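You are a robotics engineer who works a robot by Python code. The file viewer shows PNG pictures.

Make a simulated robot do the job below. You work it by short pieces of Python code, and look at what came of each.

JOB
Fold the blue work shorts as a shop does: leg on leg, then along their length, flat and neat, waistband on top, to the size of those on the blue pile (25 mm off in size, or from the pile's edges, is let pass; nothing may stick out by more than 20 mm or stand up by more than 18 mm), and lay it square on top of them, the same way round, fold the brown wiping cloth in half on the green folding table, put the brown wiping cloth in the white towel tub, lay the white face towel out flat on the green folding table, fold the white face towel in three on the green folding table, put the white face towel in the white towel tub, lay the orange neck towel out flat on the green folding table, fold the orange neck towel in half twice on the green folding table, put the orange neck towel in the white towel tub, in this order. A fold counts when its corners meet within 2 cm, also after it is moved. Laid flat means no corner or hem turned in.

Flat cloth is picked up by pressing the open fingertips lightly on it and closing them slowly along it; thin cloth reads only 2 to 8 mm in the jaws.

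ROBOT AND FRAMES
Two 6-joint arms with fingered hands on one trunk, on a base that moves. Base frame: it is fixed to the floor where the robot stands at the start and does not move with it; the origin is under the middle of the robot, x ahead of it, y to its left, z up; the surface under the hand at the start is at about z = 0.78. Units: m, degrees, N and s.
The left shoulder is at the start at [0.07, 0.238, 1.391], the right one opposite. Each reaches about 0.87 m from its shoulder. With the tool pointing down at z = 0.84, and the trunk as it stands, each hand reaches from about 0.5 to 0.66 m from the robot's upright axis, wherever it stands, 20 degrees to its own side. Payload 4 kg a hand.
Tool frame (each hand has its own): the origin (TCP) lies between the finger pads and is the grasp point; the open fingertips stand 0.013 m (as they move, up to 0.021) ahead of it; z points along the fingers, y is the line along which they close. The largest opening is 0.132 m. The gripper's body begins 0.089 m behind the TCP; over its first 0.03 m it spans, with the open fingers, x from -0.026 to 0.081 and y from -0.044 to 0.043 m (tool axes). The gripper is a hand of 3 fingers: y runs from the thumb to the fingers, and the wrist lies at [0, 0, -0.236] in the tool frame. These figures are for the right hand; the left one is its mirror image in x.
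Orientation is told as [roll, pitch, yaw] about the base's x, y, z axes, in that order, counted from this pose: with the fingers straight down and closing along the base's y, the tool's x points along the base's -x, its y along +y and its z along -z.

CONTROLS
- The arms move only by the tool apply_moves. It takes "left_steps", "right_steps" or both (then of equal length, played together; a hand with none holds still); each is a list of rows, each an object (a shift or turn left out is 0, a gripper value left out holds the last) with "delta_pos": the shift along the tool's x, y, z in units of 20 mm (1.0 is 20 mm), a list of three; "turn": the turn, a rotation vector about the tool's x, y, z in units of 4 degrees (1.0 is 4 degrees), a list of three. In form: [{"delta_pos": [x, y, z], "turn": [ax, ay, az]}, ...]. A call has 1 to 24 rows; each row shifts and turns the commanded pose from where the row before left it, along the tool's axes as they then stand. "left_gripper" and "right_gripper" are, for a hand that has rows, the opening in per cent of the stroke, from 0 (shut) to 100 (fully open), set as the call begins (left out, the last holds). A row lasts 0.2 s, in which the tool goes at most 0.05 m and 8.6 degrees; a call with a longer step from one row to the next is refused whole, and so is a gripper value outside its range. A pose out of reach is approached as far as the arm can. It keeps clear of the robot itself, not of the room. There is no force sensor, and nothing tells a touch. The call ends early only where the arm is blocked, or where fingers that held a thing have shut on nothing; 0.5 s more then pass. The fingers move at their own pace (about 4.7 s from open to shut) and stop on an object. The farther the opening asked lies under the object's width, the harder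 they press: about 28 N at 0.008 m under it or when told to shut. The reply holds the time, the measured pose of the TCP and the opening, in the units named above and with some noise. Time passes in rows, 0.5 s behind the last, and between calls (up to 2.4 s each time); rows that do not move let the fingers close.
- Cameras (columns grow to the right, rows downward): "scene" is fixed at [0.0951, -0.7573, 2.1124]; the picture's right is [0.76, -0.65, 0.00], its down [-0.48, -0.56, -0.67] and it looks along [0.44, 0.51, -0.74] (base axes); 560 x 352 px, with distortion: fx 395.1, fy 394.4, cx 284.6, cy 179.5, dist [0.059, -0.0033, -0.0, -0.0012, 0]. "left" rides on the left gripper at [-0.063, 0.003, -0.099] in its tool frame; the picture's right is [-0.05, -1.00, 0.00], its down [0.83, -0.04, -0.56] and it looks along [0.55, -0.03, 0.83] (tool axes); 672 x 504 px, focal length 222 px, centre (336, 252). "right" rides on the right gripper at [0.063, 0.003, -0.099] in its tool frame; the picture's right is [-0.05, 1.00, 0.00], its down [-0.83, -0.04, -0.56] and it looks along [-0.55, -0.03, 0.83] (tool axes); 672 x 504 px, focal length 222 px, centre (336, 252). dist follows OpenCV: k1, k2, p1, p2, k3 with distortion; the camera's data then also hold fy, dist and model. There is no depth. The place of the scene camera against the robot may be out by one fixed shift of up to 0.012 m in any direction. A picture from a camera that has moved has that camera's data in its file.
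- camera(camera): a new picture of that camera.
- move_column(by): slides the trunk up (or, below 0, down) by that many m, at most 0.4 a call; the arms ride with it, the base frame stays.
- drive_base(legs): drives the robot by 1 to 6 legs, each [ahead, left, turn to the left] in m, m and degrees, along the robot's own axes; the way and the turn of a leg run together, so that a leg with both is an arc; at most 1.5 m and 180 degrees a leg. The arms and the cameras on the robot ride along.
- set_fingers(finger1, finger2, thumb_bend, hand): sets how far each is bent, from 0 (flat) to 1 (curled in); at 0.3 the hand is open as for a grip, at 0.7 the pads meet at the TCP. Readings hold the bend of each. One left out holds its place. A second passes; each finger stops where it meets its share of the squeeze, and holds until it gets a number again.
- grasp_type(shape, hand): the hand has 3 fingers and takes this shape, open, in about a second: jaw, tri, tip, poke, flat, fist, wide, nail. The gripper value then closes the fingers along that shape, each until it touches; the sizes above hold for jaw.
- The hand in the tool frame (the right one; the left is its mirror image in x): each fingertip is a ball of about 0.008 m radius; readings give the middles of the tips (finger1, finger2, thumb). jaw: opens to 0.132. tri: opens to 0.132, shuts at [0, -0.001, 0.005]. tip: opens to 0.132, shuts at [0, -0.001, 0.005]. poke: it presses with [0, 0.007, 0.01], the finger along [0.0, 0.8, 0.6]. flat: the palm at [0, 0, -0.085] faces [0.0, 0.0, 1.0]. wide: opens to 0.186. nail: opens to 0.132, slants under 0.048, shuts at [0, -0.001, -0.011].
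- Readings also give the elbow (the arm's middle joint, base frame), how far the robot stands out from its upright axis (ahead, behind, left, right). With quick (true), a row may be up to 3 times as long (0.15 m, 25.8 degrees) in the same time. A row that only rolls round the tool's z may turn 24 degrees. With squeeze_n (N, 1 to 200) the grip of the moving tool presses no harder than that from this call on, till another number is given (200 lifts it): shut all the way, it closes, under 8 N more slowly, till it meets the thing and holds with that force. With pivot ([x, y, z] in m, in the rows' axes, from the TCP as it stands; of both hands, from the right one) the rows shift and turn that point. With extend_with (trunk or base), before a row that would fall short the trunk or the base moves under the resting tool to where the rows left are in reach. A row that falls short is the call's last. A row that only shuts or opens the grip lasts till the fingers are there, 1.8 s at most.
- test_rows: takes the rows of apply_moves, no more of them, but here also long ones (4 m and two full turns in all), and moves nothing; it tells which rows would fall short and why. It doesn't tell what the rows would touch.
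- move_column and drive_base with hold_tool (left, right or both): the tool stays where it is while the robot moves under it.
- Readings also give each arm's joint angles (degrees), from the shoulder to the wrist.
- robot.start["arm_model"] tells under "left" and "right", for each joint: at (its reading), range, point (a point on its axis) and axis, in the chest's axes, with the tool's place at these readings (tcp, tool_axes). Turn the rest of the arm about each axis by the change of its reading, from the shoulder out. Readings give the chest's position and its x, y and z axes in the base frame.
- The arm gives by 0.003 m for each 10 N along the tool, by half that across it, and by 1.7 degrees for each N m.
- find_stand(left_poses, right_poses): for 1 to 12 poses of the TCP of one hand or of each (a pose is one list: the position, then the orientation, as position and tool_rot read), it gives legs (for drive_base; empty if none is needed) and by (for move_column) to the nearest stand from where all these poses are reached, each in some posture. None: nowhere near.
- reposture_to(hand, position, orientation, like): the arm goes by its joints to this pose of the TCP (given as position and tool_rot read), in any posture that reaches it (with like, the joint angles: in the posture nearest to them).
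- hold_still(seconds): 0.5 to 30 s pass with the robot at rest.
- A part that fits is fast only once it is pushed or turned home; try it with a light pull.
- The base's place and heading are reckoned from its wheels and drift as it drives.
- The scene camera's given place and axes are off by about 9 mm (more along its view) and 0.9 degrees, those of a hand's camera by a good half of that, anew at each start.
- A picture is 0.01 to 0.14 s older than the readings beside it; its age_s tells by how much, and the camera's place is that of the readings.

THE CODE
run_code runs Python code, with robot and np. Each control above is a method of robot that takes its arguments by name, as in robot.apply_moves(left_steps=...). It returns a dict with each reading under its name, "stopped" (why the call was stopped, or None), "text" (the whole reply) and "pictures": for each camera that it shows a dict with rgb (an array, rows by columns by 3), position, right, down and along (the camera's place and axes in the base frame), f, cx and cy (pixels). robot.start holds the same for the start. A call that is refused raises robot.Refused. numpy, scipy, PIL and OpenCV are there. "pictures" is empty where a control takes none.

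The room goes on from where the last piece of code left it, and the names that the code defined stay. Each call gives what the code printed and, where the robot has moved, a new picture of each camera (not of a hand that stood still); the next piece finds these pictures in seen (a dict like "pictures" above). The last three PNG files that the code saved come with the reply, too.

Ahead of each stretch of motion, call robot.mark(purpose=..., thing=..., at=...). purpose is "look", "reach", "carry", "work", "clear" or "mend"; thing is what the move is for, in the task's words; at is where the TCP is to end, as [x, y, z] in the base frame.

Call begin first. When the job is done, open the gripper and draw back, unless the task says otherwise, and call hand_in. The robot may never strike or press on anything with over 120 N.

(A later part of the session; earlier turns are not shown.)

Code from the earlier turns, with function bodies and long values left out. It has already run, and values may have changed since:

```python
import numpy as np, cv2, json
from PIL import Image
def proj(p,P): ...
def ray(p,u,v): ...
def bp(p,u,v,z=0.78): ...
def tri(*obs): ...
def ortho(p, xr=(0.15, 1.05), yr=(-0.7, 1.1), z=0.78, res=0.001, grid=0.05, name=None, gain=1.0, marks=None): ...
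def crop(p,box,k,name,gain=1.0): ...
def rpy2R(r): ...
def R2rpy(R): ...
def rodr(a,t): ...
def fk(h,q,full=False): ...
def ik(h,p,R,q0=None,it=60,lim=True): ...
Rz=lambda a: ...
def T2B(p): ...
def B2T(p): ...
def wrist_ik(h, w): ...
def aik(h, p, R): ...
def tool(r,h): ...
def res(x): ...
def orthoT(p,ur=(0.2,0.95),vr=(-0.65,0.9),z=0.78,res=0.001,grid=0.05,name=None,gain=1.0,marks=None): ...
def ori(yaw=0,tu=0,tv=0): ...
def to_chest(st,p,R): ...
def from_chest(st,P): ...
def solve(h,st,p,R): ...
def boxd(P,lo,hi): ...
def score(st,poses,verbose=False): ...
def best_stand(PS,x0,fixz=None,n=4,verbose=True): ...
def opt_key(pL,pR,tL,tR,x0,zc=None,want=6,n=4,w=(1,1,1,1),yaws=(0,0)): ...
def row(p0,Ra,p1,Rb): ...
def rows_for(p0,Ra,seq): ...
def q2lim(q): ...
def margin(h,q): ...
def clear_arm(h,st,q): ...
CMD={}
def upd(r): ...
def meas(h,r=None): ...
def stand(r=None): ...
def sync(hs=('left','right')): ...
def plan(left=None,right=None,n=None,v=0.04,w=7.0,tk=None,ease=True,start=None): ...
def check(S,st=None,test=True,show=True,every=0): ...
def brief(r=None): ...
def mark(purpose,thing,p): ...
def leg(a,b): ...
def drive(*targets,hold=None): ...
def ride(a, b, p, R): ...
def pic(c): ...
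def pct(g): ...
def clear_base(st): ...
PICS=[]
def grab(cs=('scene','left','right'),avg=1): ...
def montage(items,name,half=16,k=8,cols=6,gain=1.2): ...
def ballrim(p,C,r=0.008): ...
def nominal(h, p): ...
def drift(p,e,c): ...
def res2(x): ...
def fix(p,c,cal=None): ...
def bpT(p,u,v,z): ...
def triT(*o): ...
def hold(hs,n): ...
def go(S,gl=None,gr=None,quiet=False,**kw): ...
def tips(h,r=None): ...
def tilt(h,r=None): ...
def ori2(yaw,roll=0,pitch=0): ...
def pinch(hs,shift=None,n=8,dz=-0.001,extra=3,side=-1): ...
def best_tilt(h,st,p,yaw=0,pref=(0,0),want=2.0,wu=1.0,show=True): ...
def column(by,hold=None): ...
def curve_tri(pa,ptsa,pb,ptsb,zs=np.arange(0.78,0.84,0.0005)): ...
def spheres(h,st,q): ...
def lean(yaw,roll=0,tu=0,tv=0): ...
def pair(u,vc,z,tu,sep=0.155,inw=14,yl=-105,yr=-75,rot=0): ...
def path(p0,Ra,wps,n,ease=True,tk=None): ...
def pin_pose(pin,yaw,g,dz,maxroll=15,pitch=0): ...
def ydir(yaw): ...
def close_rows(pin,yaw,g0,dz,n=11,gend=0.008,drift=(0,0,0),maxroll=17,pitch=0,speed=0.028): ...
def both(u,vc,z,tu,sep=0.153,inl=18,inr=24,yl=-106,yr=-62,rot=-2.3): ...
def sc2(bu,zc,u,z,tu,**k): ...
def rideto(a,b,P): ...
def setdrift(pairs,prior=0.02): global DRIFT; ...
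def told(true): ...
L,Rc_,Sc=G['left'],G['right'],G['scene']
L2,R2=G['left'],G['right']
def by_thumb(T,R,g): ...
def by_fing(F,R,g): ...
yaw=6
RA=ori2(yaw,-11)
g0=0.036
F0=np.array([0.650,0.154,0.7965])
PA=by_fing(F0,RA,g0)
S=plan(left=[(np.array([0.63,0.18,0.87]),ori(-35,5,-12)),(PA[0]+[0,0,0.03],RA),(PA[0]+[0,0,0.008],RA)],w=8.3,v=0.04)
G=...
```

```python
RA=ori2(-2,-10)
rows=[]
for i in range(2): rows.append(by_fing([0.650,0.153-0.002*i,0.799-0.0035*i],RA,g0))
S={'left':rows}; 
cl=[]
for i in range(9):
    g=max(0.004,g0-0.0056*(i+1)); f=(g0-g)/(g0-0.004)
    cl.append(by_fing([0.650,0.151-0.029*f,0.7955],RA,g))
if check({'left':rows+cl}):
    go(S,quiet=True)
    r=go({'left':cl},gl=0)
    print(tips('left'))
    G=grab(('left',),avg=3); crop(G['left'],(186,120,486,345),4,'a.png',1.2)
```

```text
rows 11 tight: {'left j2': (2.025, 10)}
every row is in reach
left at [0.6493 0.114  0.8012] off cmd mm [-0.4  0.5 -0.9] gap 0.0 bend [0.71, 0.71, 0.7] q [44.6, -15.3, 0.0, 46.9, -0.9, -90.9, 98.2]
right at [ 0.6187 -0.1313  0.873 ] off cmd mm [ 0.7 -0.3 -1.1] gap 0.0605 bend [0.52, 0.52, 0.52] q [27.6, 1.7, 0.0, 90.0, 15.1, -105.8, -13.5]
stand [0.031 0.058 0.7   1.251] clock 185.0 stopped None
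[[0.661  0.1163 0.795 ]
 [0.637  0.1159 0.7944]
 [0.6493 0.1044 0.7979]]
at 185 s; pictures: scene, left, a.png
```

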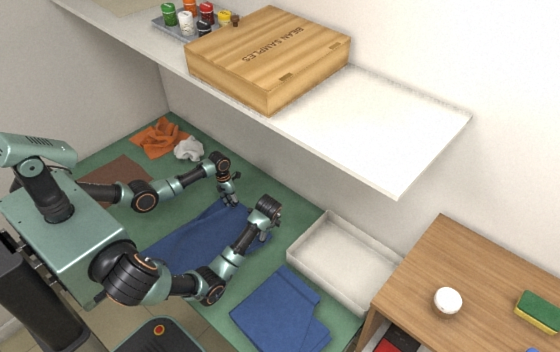

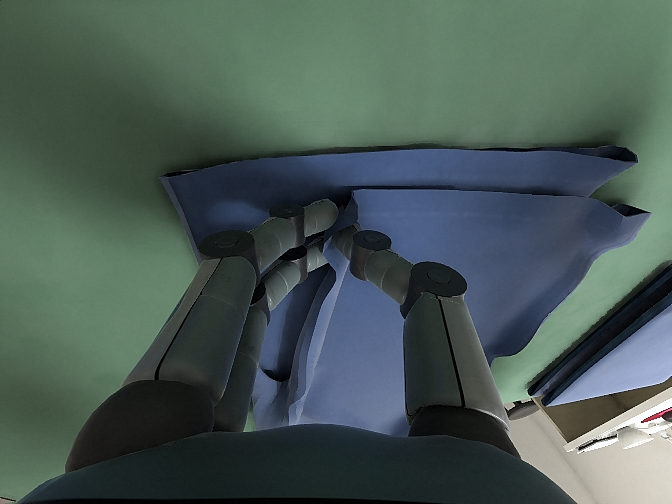

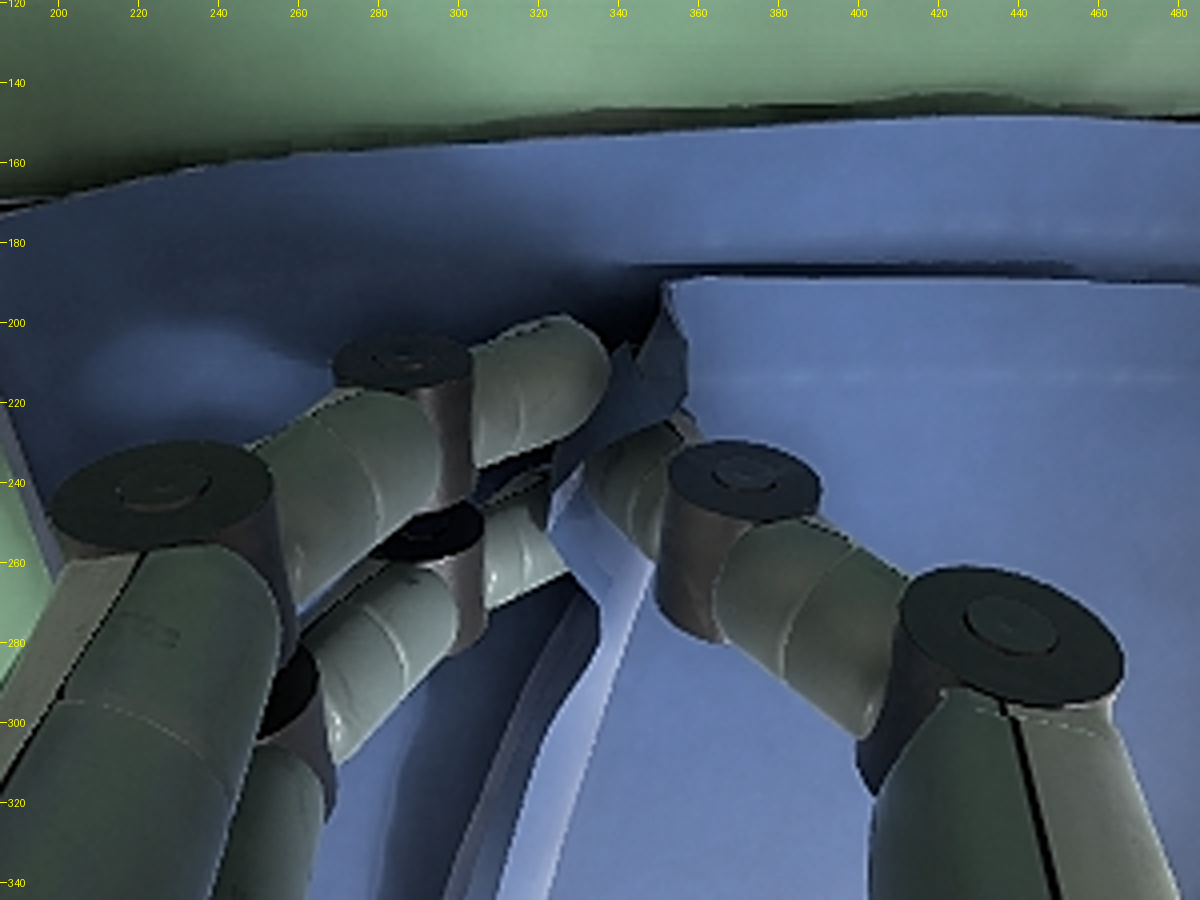

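```python
p0=CMD['left'][0]; R1_=ori2(4,-10)
tgt=p0+[0.011,0.057,0.008]
S=plan(left=[(p0+[0.004,0.012,0.03],RA),(p0+[0.010,0.045,0.035],R1_),(tgt,R1_)],n=10)
if check(S):
    mark('mend','blue work shorts',tgt)
    r=go(S)
    G=grab(avg=3)
    crop(G['left'],(150,100,672,440),2.4,'a.png',1.2)
    crop(G['right'],(0,0,500,260),2.6,'b.png',1.7)
    orthoT(G['scene'],(0.15,0.85),(-0.2,0.35),0.785,0.0008,0.05,'c.png',1.4)
```

```text
rows 10 tight: {'left j2': (2.098, 0)}
every row is in reach
left at [0.6599 0.1704 0.8093] off cmd mm [-0.8 -0.1 -0.8] gap 0.0 bend [0.71, 0.71, 0.7] q [44.2, -9.6, 0.0, 50.7, 3.0, -93.6, 100.2]
right at [ 0.6188 -0.1312  0.873 ] off cmd mm [ 0.8 -0.2 -1.1] gap 0.0605 bend [0.52, 0.52, 0.52] q [27.6, 1.7, 0.0, 90.0, 15.1, -105.8, -13.5]
stand [0.031 0.058 0.7   1.251] clock 187.4 stopped None
at 187 s; pictures: scene, left, a.png, b.png, c.png
```

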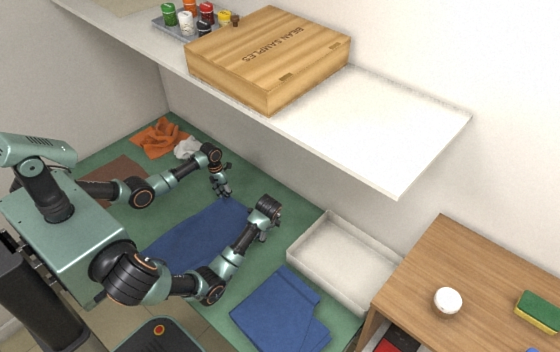

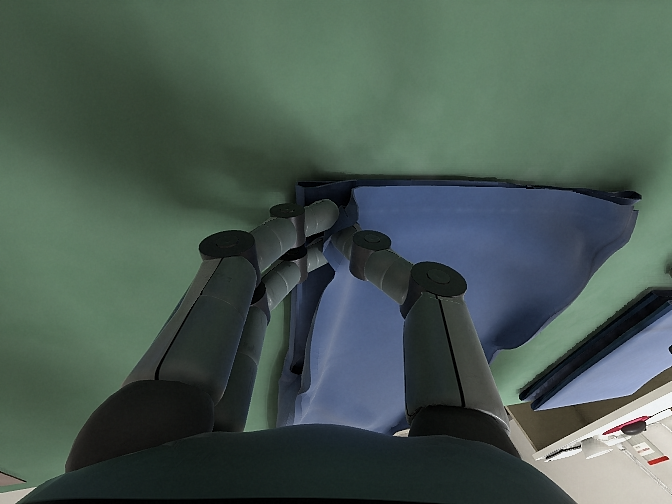

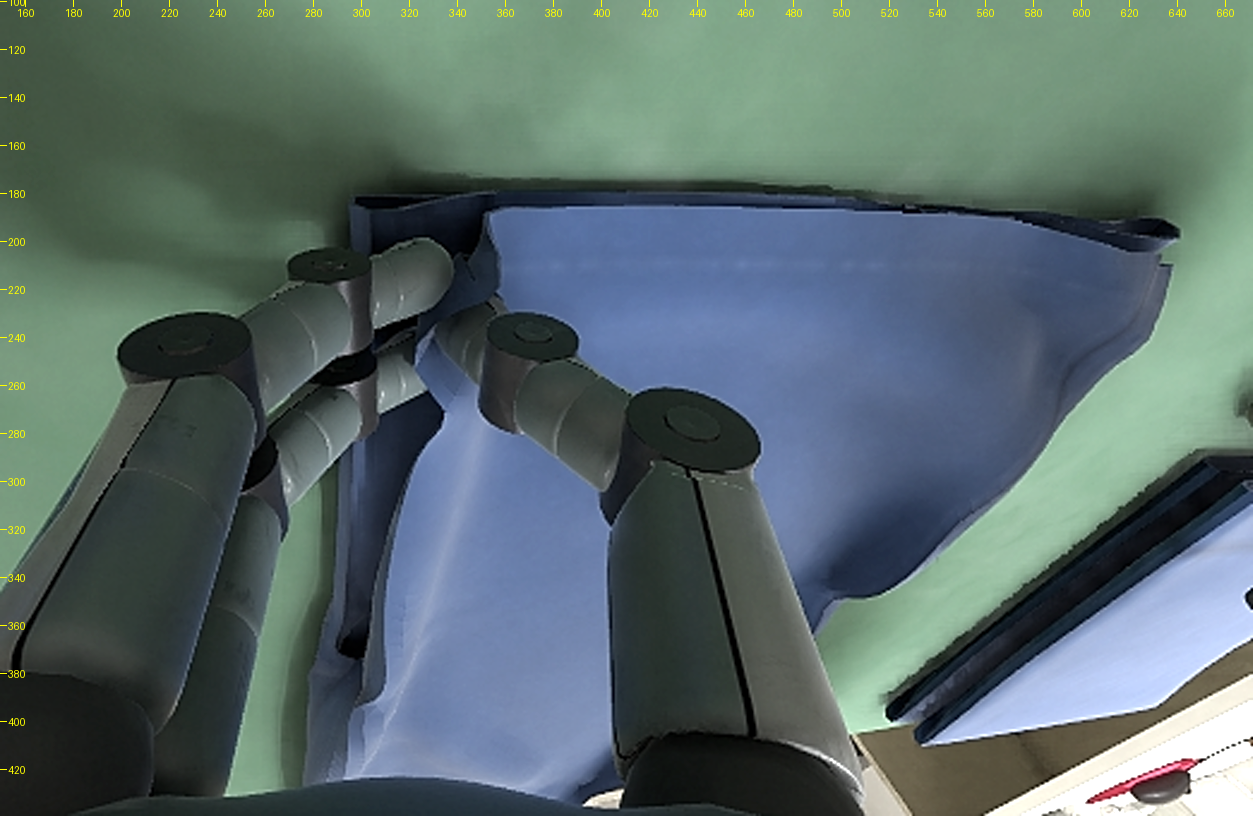

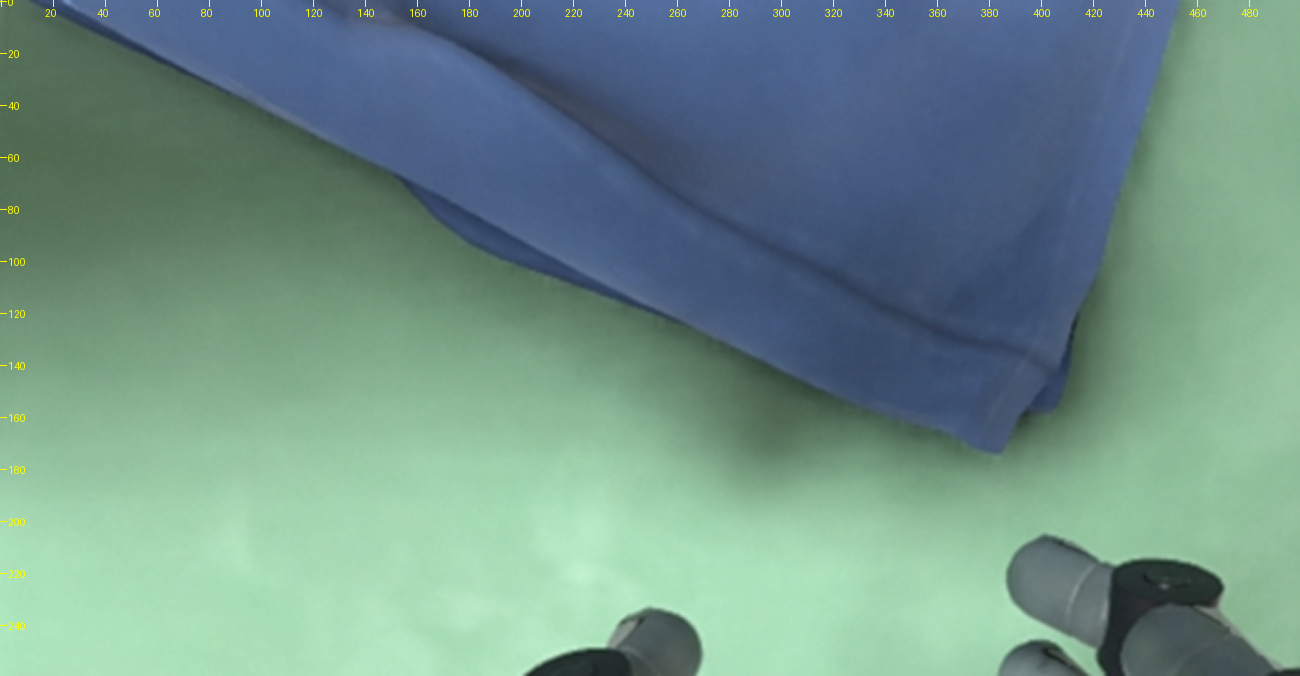

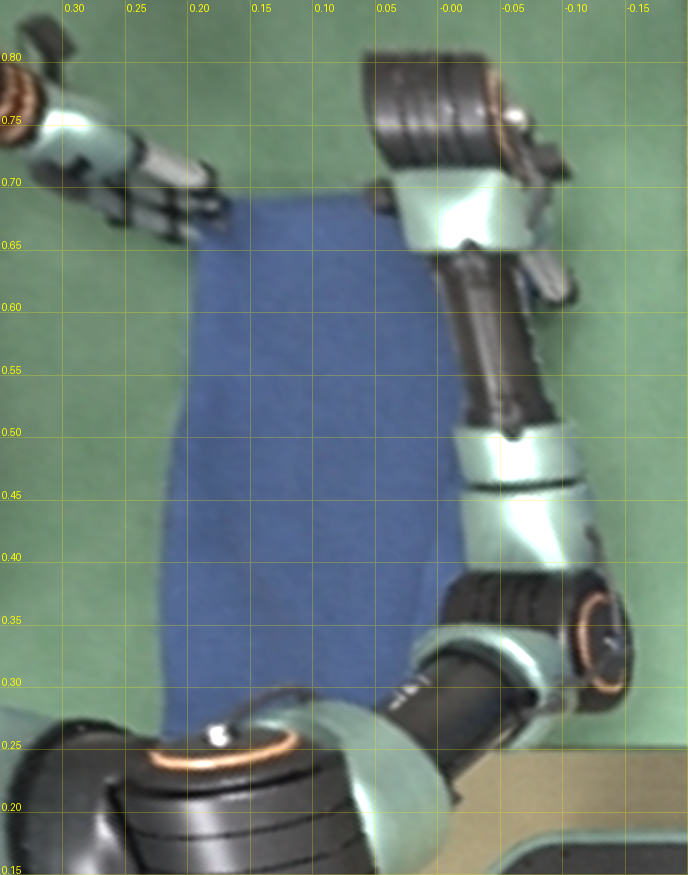

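```python
T0=tips('left')[2].astype(float); print(T0)
rows=[by_thumb(T0+[0,0.002*min(i+1,4)/4,-0.001],R1_,min(0.04,0.004+0.0056*(i+1))) for i in range(7)]
S2=plan(left=[(rows[-1][0]+[0,0.015,0.03],R1_),(np.array([0.66,0.21,0.89]),ori(-25,8,-10))],n=7,start={'left':rows[-1]})
S={'left':rows+S2['left']}
if check(S):
    mark('clear','blue work shorts',S['left'][-1][0])
    r=go(S,gl=pct(0.046))
    G=grab(avg=4)
    crop(G['left'],(200,60,672,440),2.6,'a.png',1.2)
    crop(G['right'],(0,0,500,260),2.6,'b.png',1.7)
    orthoT(G['scene'],(0.15,0.85),(-0.2,0.35),0.785,0.0008,0.05,'c.png',1.4)
```

```text
[0.6608 0.1609 0.806 ]
rows 14 tight: {'left j2': (7.855, 0), 'left j5': (10.726, 12)}
every row is in reach
left at [0.659  0.2107 0.8887] off cmd mm [-1.   0.7 -1.3] gap 0.0477 bend [0.56, 0.56, 0.55] q [39.3, -6.6, 0.0, 74.0, 4.6, -104.9, 69.8]
right at [ 0.6187 -0.131   0.8731] off cmd mm [ 0.7  0.  -1. ] gap 0.0605 bend [0.52, 0.52, 0.52] q [27.7, 1.7, 0.0, 90.0, 15.1, -105.8, -13.5]
stand [0.031 0.058 0.7   1.251] clock 190.6 stopped None
at 191 s; pictures: scene, left, a.png, b.png, c.png
```

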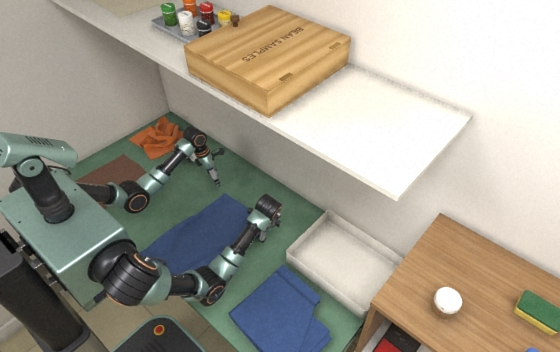

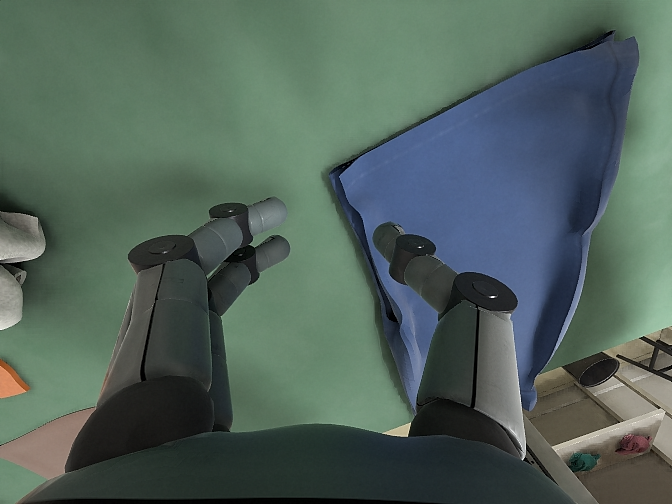

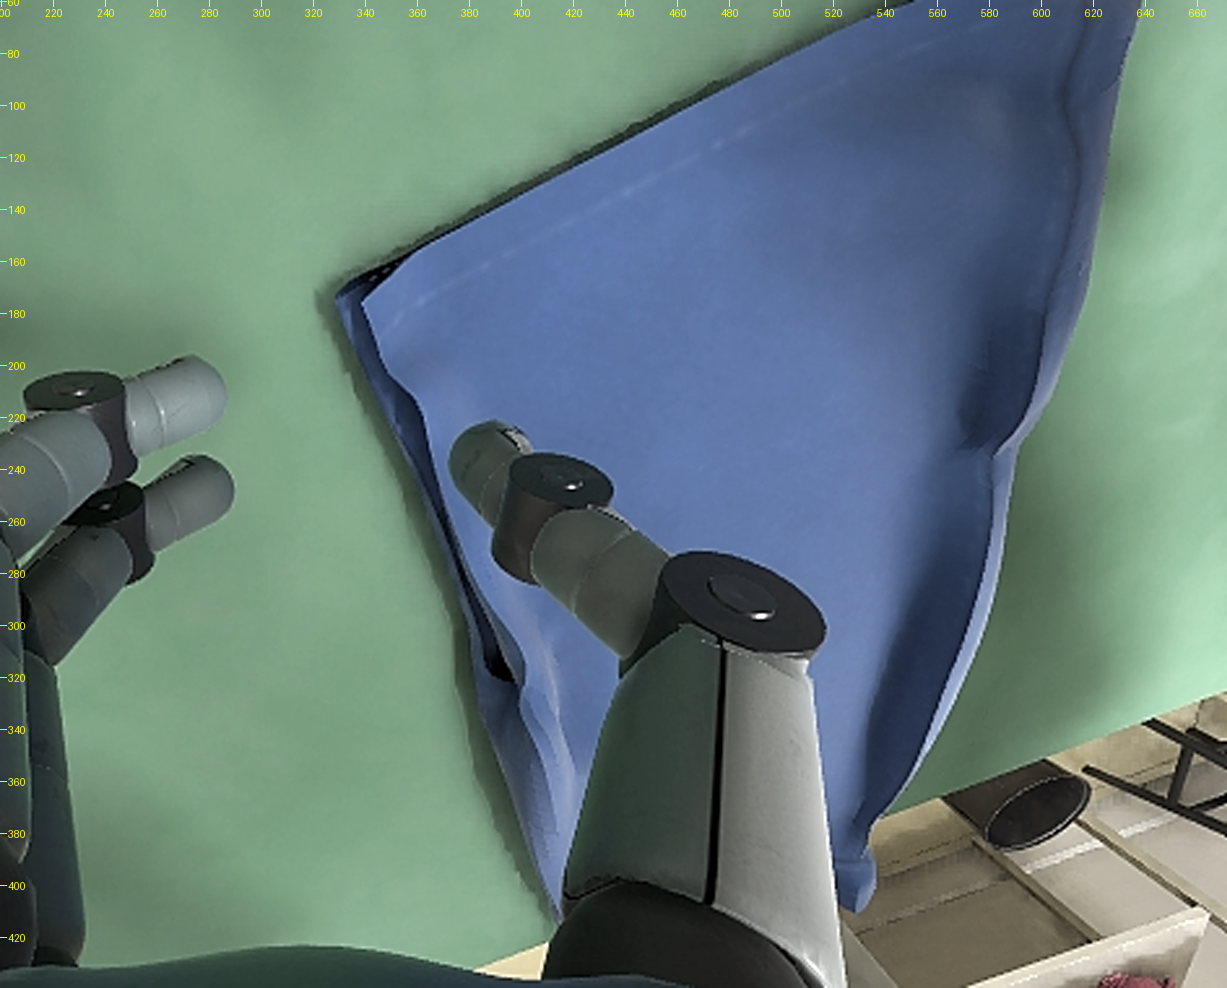

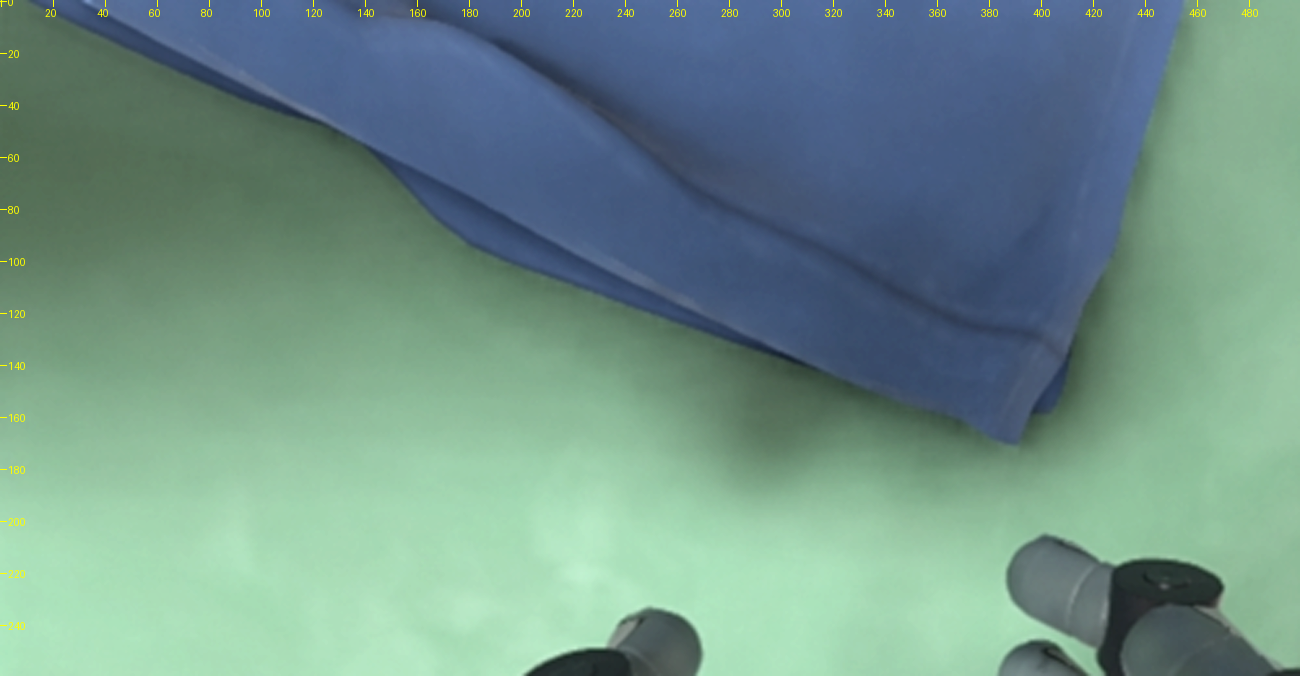

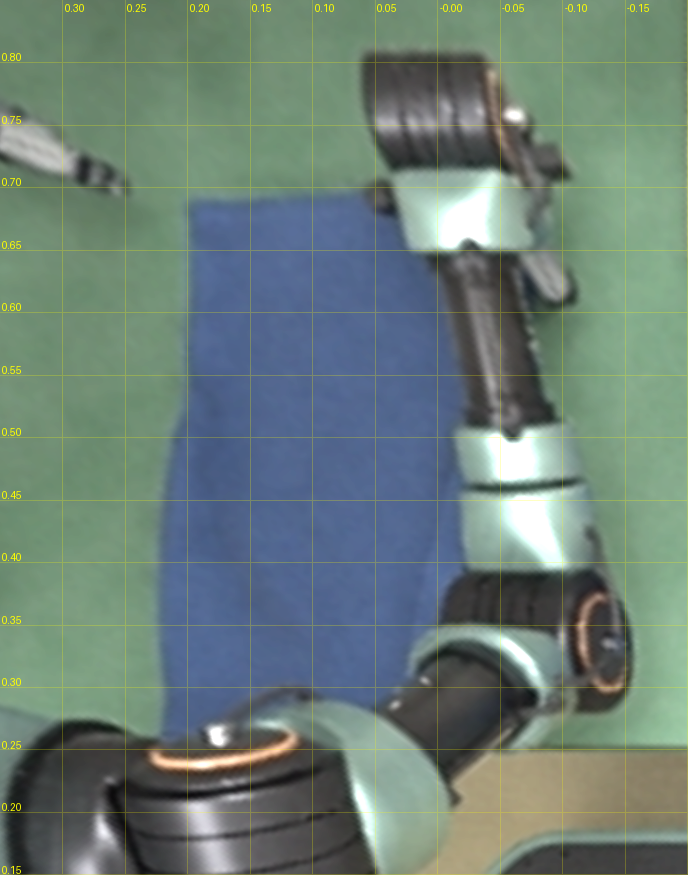

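```python
L3,R3=G['left'],G['right']
crop(L3,(500,20,672,420),2.6,'a.png',1.4)
seamL=[(617,38),(613,70),(608,100),(614,125),(611,160),(602,185),(598,210),(581,234),(581,260),(578,295),(565,330),(548,360),(533,378)]
topL=[(636,37),(638,60),(629,100),(624,135),(617,172),(605,205),(590,233),(586,270),(580,305),(565,335),(548,362)]
seamR=[(409,138),(397,128),(365,123),(335,108),(300,93),(265,72),(235,47),(200,22),(170,7),(145,3)]
edgeR=[(391,170),(368,160),(320,143),(270,119),(200,85),(140,55),(80,25),(32,0)]
lowR=[(404,158),(300,139),(240,115),(180,93),(145,60),(110,45),(60,25),(15,5)]
zs=np.arange(0.78,0.86,0.0005)
print('seam');print(curve_tri(R3,seamR,L3,seamL,zs))
print('outer silhouette');print(curve_tri(R3,edgeR,L3,topL,zs))
print('lower');print(np.array([bpT(R3,*uv,0.787) for uv in lowR]).round(3))
print(B2T(R3['position']),B2T(L3['position']))
print('corners',triT((L3,636,37),(R3,391,170)),triT((L3,614,31),(R3,404,158)))
print('inner',bpT(L3,339,175,0.803),bpT(L3,329,173,0.80))
```

```text
seam
[[ 0.6815 -0.0562  0.8005  0.2336]
 [ 0.6679 -0.0531  0.803   0.5454]
 [ 0.644  -0.056   0.799   0.1565]
 [ 0.6186 -0.055   0.8065  0.6294]
 [ 0.5948 -0.0539  0.8075  0.5181]
 [ 0.5733 -0.0496  0.807   0.4128]
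 [ 0.557  -0.0442  0.81    0.1965]
 [ 0.5399 -0.0395  0.81    0.3263]
 [ 0.525  -0.0367  0.805   0.2283]
 [ 0.5129 -0.0381  0.8015  0.333 ]]
outer silhouette
[[ 0.6779 -0.0814  0.7945  0.1729]
 [ 0.6543 -0.0792  0.798   0.3511]
 [ 0.6147 -0.0773  0.798   0.3971]
 [ 0.579  -0.0721  0.8005  0.2245]
 [ 0.5374 -0.0654  0.798   0.3135]
 [ 0.5058 -0.0594  0.7925  0.2076]
 [ 0.4815 -0.0556  0.795   0.2098]
 [ 0.4653 -0.0526  0.797   0.2662]]
lower
[[ 0.69  -0.069  0.787]
 [ 0.601 -0.078  0.787]
 [ 0.559 -0.074  0.787]
 [ 0.524 -0.072  0.787]
 [ 0.506 -0.06   0.787]
 [ 0.489 -0.058  0.787]
 [ 0.468 -0.057  0.787]
 [ 0.452 -0.055  0.787]]
[ 0.58542054 -0.09167356  0.9752408 ] [0.70028892 0.2038046  1.00158924]
corners (array([ 0.6798, -0.0817,  0.7929]), array([0.0011, 0.0011])) (array([ 0.6909, -0.0693,  0.7874]), array([0.0008, 0.0008]))
inner [0.67770942 0.18594105 0.803     ] [0.68223228 0.19303433 0.8       ]
at 191 s; pictures: a.png
```

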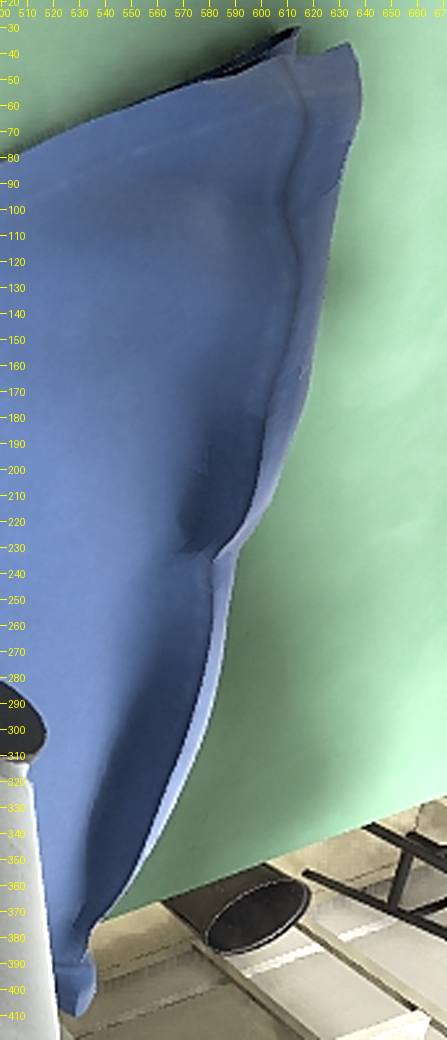

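```python
for z in(0.80,0.81,0.82): print(z,[bpT(L3,*uv,z).round(3)[:2].tolist() for uv in[(581,234),(581,260),(578,295),(565,330),(548,360),(533,378)]])
def tipsat(p,R,g,h='right'):
    return np.array([p+R@[0.012,g/2+0.0075,0.005],p+R@[-0.012,g/2+0.0075,0.005],p+R@[0,-(g/2+0.0085),0.004]])
def level(yaw,tu,tv,g,dz=0):
    """orientation whose lowest finger and thumb are level (thumb dz lower)"""
    best=None
    for roll in np.arange(-40,40,0.1):
        R=lean(yaw,roll,tu,tv); t=tipsat(np.zeros(3),R,g); e=abs(t[:2,2].min()-t[2,2]-dz)
        if best is None or e<best[0]: best=(e,R,roll)
    return best[1]
g=0.12; st=stand()
for tv in(25,30,35,40):
    R=level(-104,0,tv,g)
    print(tv,R[:,2].round(2),R[:,1].round(2),[round(score(st,{'right':(np.array(p),R)}),1) for p in([0.455,0.0,0.84],[0.455,0.0,0.797],[0.445,-0.05,0.797])])
```

```text
0.8 [[0.516, -0.039], [0.48, -0.042], [0.426, -0.041], [0.37, -0.027], [0.319, -0.003], [0.289, 0.021]]
0.81 [[0.525, -0.027], [0.49, -0.03], [0.439, -0.029], [0.386, -0.015], [0.338, 0.007], [0.309, 0.03]]
0.82 [[0.534, -0.015], [0.501, -0.017], [0.453, -0.017], [0.402, -0.004], [0.356, 0.018], [0.33, 0.039]]
25 [ 0.15  0.38 -0.91] [ 0.96 -0.28  0.04] [np.float64(-15.2), np.float64(-11.9), np.float64(0.1)]
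30 [ 0.19  0.45 -0.87] [ 0.95 -0.3   0.05] [np.float64(-11.0), np.float64(-8.2), np.float64(4.4)]
35 [ 0.22  0.51 -0.83] [ 0.94 -0.33  0.05] [np.float64(-6.9), np.float64(-4.5), np.float64(8.4)]
40 [ 0.27  0.57 -0.78] [ 0.93 -0.35  0.06] [np.float64(-3.1), np.float64(-1.2), np.float64(11.9)]
at 191 s; pictures: none, as the robot has not moved
```

```python
Rs=level(-94,0,45,g)
t=tipsat(np.zeros(3),Rs,g); lo=t[:2][t[:2,2].argmin()]; mid=(lo+t[2])/2
def stroke_pose(c): return np.asarray(c,float)-mid,Rs
P0=stroke_pose([0.455,-0.002,0.7925]); P1=stroke_pose([0.452,-0.047,0.7925])
print(tipsat(*P0,g).round(4),score(st,{'right':P0},True),score(st,{'right':P1}))
S=plan(right=[(np.array([0.52,-0.075,0.865]),ori(-85,6,30)),stroke_pose([0.457,-0.008,0.835])],w=8,v=0.035,n=10)
if check(S,every=3):
    mark('work','blue work shorts',P1[0])
    r=go(S,gr=pct(g))
    G=grab(avg=3)
    crop(G['left'],(400,20,672,420),2.6,'a.png',1.4)
    print(tips('right'))
```

```text
right [ -6.  -3. 107.  41. -89.  12.] {}
  base {'col': 0.233, 'wall': 0.529, 'rightleg': 0.326}
[[ 0.5233 -0.0001  0.8094]
 [ 0.5216 -0.017   0.7925]
 [ 0.3884  0.013   0.7925]] 7.0394439646959945 17.283134331628517
0 right [ 0.608 -0.127  0.874] [  26.    2.   91.   17. -106.  -11.]
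3 right [ 0.55  -0.096  0.869] [  18.    4.  101.   29. -109.    2.]
6 right [ 0.488 -0.046  0.857] [   5.    3.  110.   40. -102.   15.]
9 right [ 0.457 -0.007  0.842] [ -4.  -1. 114.  42. -95.  18.]
rows 10 tight: {'right j5': (6.278, 3), 'right j2': (8.212, 9)}
every row is in reach
left at [0.6595 0.2108 0.8887] off cmd mm [-0.5  0.8 -1.3] gap 0.0477 bend [0.56, 0.56, 0.55] q [39.4, -6.6, 0.0, 73.7, 4.6, -104.7, 70.0]
right at [ 0.4576 -0.0072  0.8415] off cmd mm [ 0.4 -0.2 -0.9] gap 0.12 bend [0.34, 0.34, 0.33] q [-3.8, -1.4, 0.0, 114.0, 42.3, -95.2, 18.0]
stand [0.03  0.058 0.7   1.251] clock 193.1 stopped None
[[ 0.5267 -0.0067  0.8514]
 [ 0.5242 -0.024   0.8337]
 [ 0.3906  0.0078  0.8339]]
at 193 s; pictures: scene, right, a.png
```

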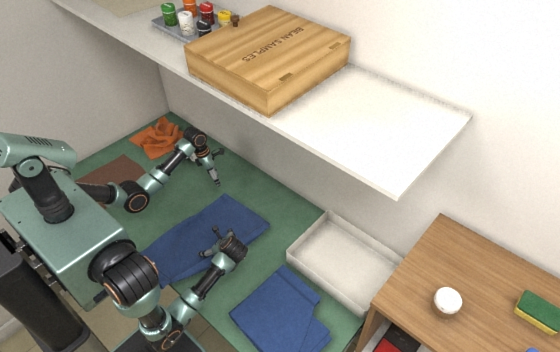

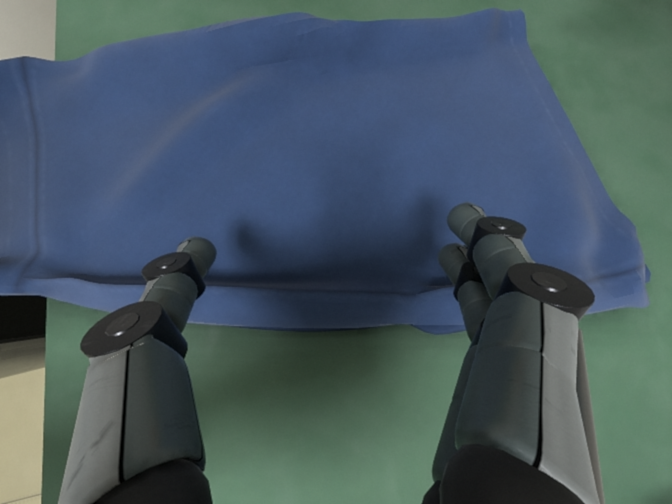

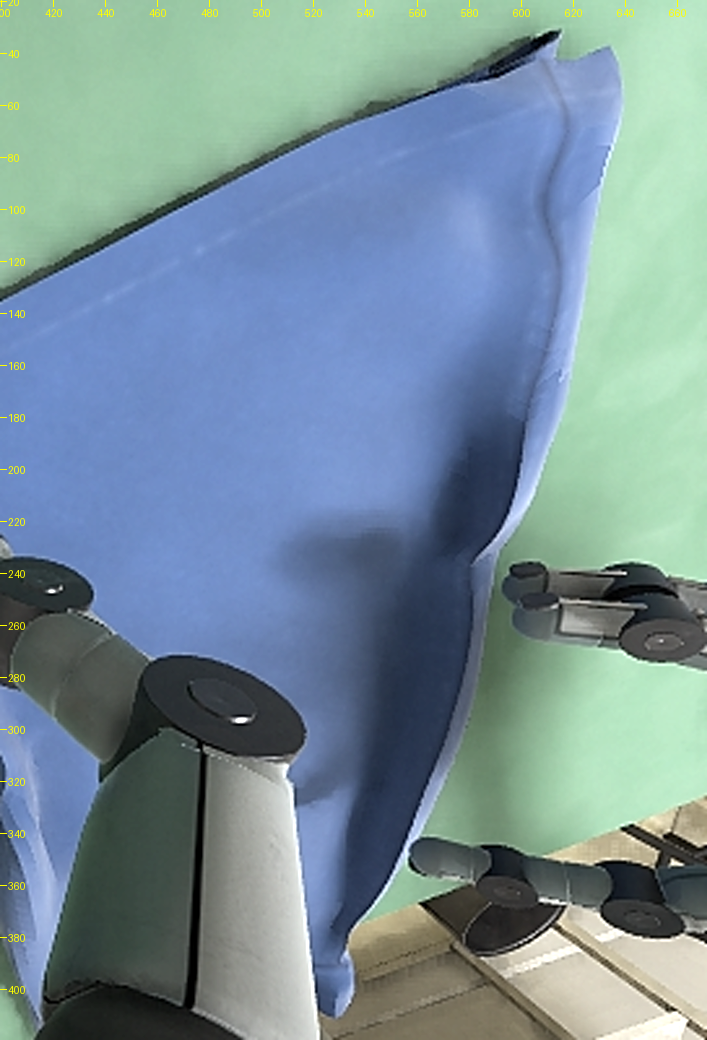

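```python
L4,R4=G['left'],G['right']
sm=curve_tri(R4,[(50,279),(100,281),(145,284),(205,286),(280,289),(350,291),(410,294),(435,287)],L4,[(598,210),(581,234),(581,260),(578,295),(565,330),(548,360),(533,378),(530,390)],zs); print(sm)
print([bpT(R4,*uv,0.79).round(3).tolist() for uv in[(45,297),(80,306),(200,321),(300,329),(400,325)]])
print([bpT(R4,*uv,0.80).round(3).tolist() for uv in[(25,57),(75,60),(150,36),(230,22),(300,13),(340,20),(430,18),(523,11)]])
```

```text
[[ 0.2691  0.0215  0.7985  0.1762]
 [ 0.3049  0.0124  0.802   0.1603]
 [ 0.3382  0.0031  0.808   0.0964]
 [ 0.3774 -0.0066  0.8125  0.1126]
 [ 0.4227 -0.0181  0.8145  0.133 ]
 [ 0.4647 -0.0281  0.8115  0.1796]
 [ 0.5045 -0.0383  0.802   0.1791]
 [ 0.5217 -0.0372  0.8035  0.3496]]
[[0.256, 0.012, 0.79], [0.28, 0.001, 0.79], [0.36, -0.027, 0.79], [0.427, -0.046, 0.79], [0.496, -0.058, 0.79]]
[[0.246, 0.212, 0.8], [0.285, 0.201, 0.8], [0.346, 0.215, 0.8], [0.414, 0.219, 0.8], [0.475, 0.218, 0.8], [0.508, 0.204, 0.8], [0.588, 0.192, 0.8], [0.675, 0.185, 0.8]]
at 193 s; pictures: none, as the robot has not moved
```

```python
c0=np.array([0.455,0.0,0.792]); dd=np.array([-0.005,-0.032,0])
rows=[stroke_pose(c0+[0.001,-0.002,dz]) for dz in(0.025,0.010,0.002,0)]+[stroke_pose(c0+dd*f) for f in(0.15,0.4,0.65,0.88,1.0)]+[stroke_pose(c0+dd+[0,-0.002,dz]) for dz in(0.006,0.022,0.04)]
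S={'right':rows}
if check(S):
    r=go(S)
    G=grab(avg=3)
    crop(G['left'],(400,20,672,420),2.6,'a.png',1.4)
    crop(G['right'],(0,0,672,380),2,'b.png',1.6)
```

```text
rows 12 tight: {'right j2': (6.83, 0)}
every row is in reach
left at [0.6593 0.2107 0.8888] off cmd mm [-0.7  0.7 -1.2] gap 0.0477 bend [0.56, 0.56, 0.55] q [39.4, -6.6, 0.0, 73.7, 4.6, -104.7, 70.0]
right at [ 0.4511 -0.0328  0.839 ] off cmd mm [ 0.9  0.2 -0.4] gap 0.1197 bend [0.34, 0.33, 0.34] q [-5.2, 5.3, 0.0, 114.8, 48.4, -92.8, 19.5]
stand [0.03  0.058 0.7   1.251] clock 195.9 stopped None
at 196 s; pictures: scene, right, a.png, b.png
```

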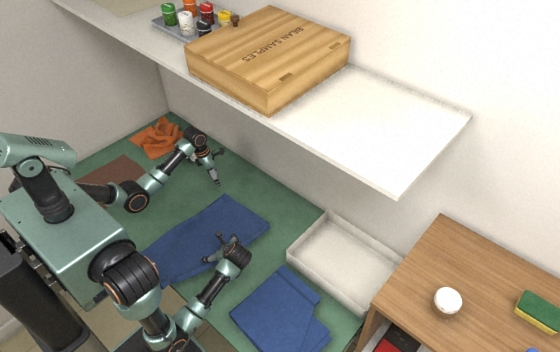

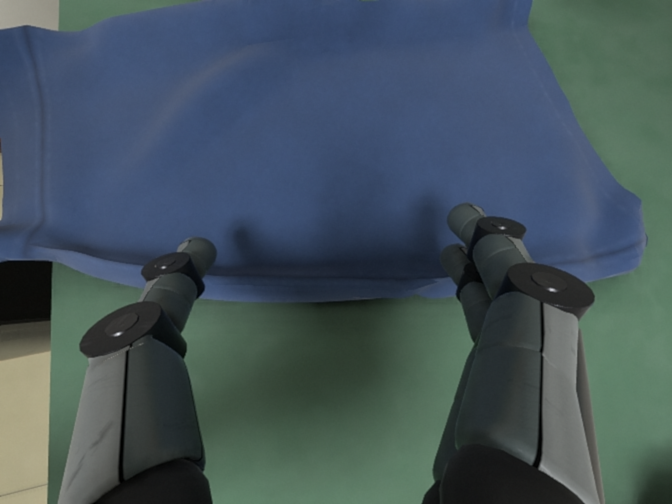

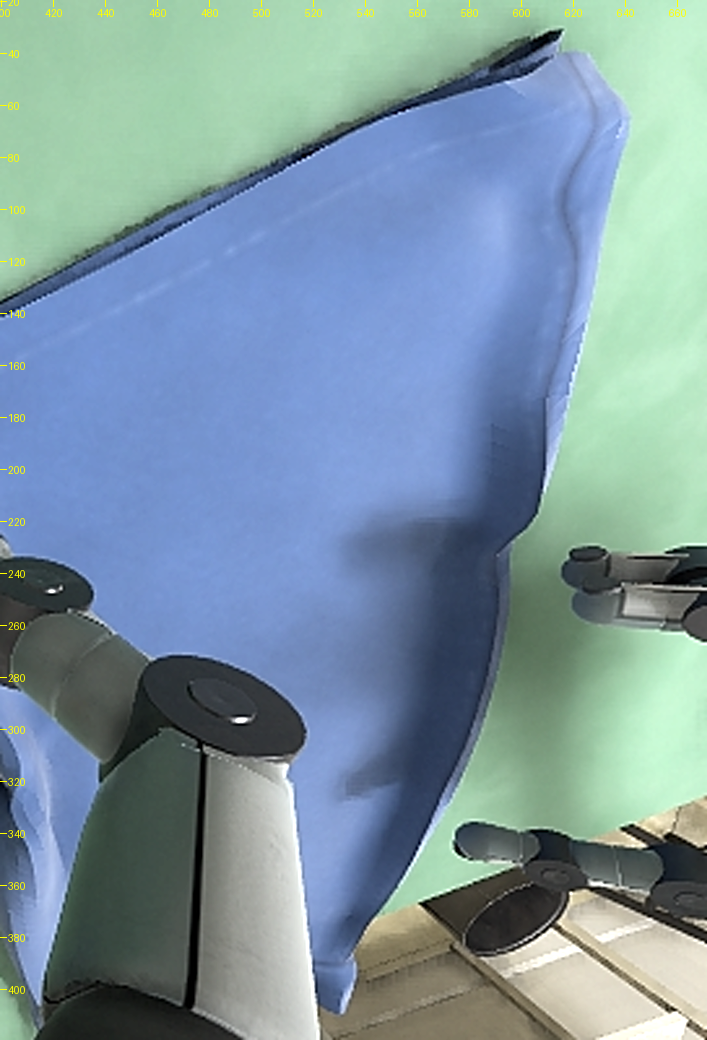

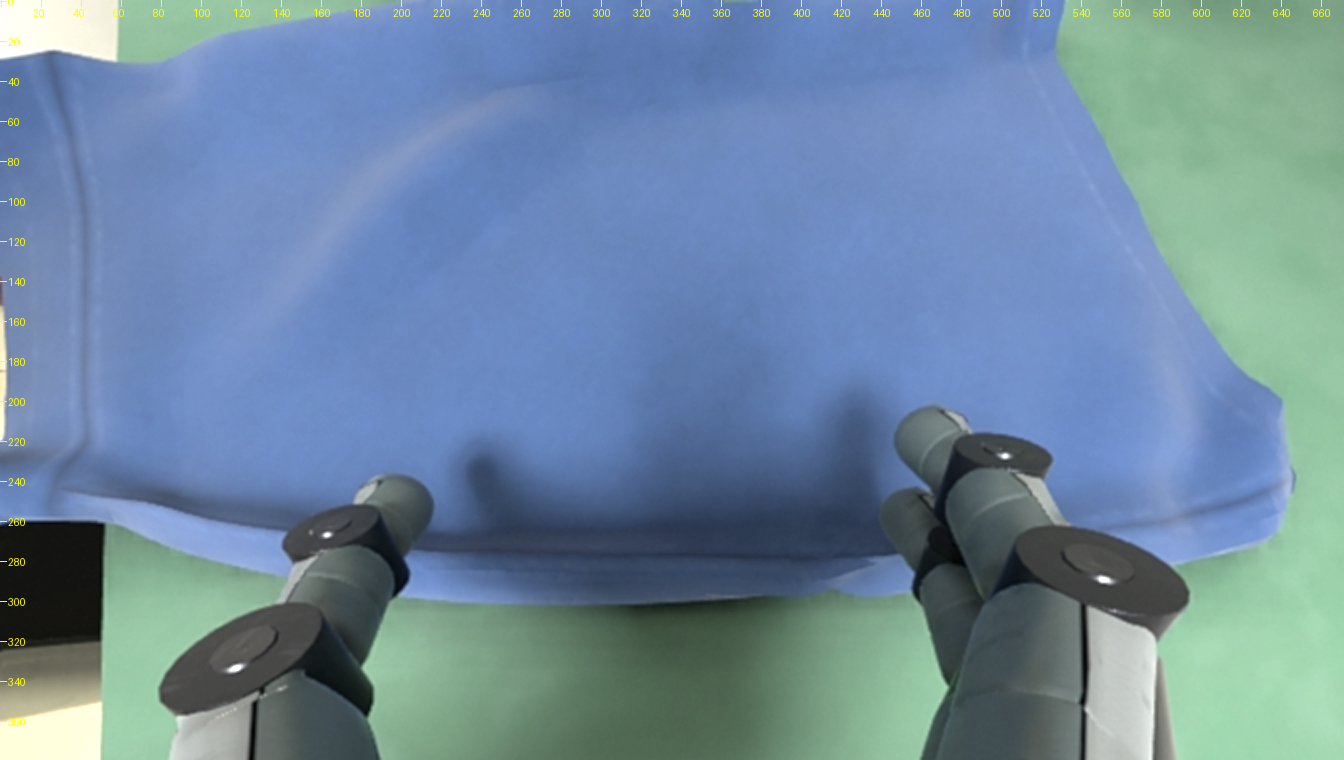

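```python
L5,R5=G['left'],G['right']
print(curve_tri(R5,[(50,246),(100,257),(135,264),(205,274),(280,276),(350,277),(410,277),(440,277),(580,259),(620,248),(640,241)],L5,[(620,40),(628,62),(617,100),(622,120),(616,150),(610,175),(609,200),(606,218),(591,233),(591,260),(584,297),(568,333),(548,365),(535,385),(530,392)],zs))
print([bpT(R5,*uv,0.79).round(3).tolist() for uv in[(55,260),(100,278),(140,287),(210,298),(300,301),(400,296),(450,297),(580,281),(635,268)]])
print(triT((L5,641,67),(R5,637,268)))
crop(L5,(300,100,480,430),3,'a.png',1.3)
crop(G['scene'],(130,180,290,300),7,'b.png',1.6)
```

```text
[[ 0.2664  0.0174  0.7995  0.1986]
 [ 0.3003  0.0024  0.801   0.2704]
 [ 0.3238 -0.0075  0.8025  0.2248]
 [ 0.3694 -0.024   0.8055  0.4461]
 [ 0.4167 -0.0355  0.808   0.6904]
 [ 0.4604 -0.0451  0.806   0.2083]
 [ 0.5013 -0.0531  0.799   0.3271]
 [ 0.5203 -0.0573  0.8015  0.2564]
 [ 0.6177 -0.0652  0.8035  0.2626]
 [ 0.6515 -0.0639  0.8015  0.5535]
 [ 0.6637 -0.062   0.8045  0.2543]]
[[0.259, 0.011, 0.79], [0.289, -0.009, 0.79], [0.316, -0.021, 0.79], [0.363, -0.038, 0.79], [0.424, -0.053, 0.79], [0.494, -0.065, 0.79], [0.529, -0.073, 0.79], [0.627, -0.082, 0.79], [0.672, -0.081, 0.79]]
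(array([ 0.6589, -0.0799,  0.8005]), array([0.0003, 0.0003]))
at 196 s; pictures: a.png, b.png
```

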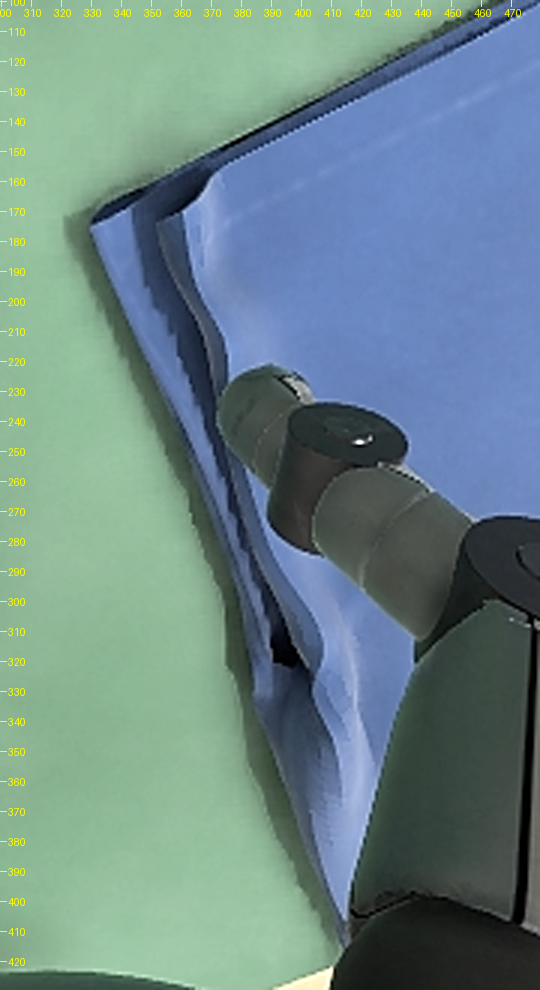

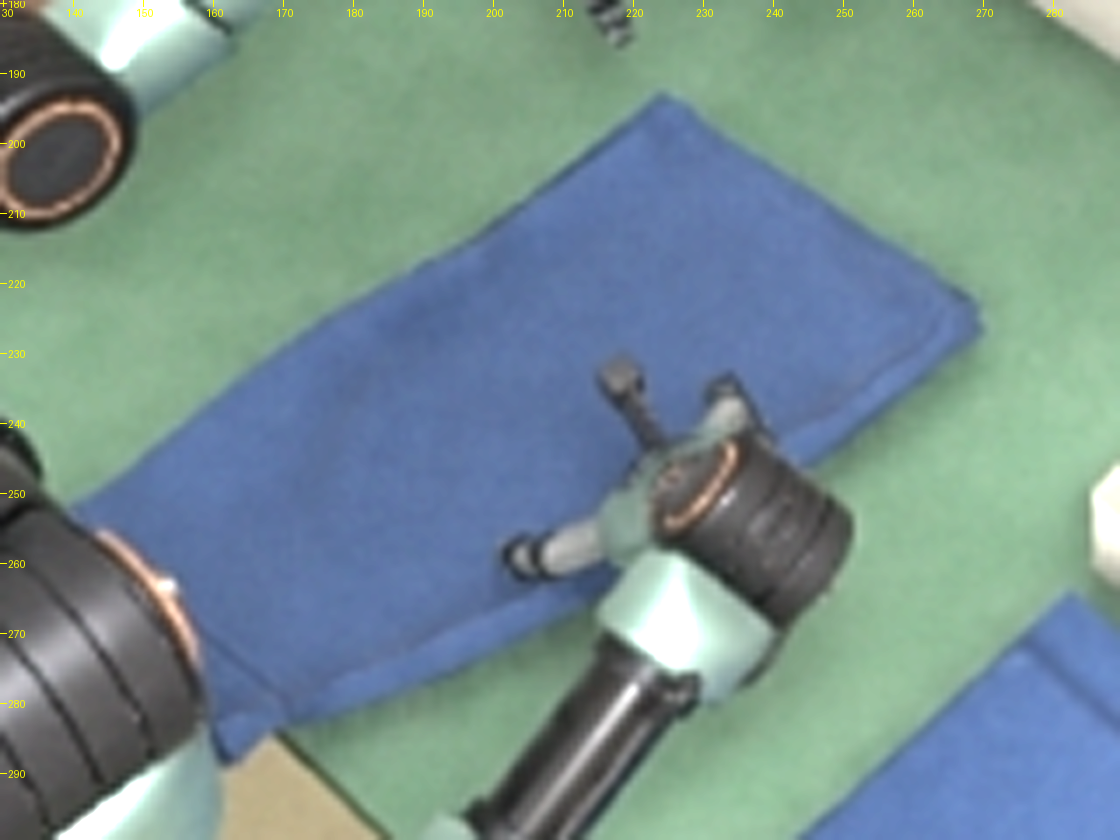

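```python
def sheet(items,name,cols=2,gain=1.3):
    ims=[np.clip(x*gain,0,255).astype(np.uint8) for x in items]
    while len(ims)%cols: ims.append(np.zeros_like(ims[0]))
    Image.fromarray(np.vstack([np.hstack(ims[i:i+cols]) for i in range(0,len(ims),cols)])).save(name)
sheet([PICS[i][1]['left']['rgb'] for i in(1,3,4,5)],'a.png')
sheet([PICS[i][1]['right']['rgb'] for i in(8,9,10,11)],'b.png')
sheet([PICS[15][1]['left']['rgb'],PICS[15][1]['right']['rgb'],PICS[16][1]['left']['rgb'],PICS[16][1]['right']['rgb']],'c.png')
```

```text
at 196 s; pictures: a.png, b.png, c.png
```

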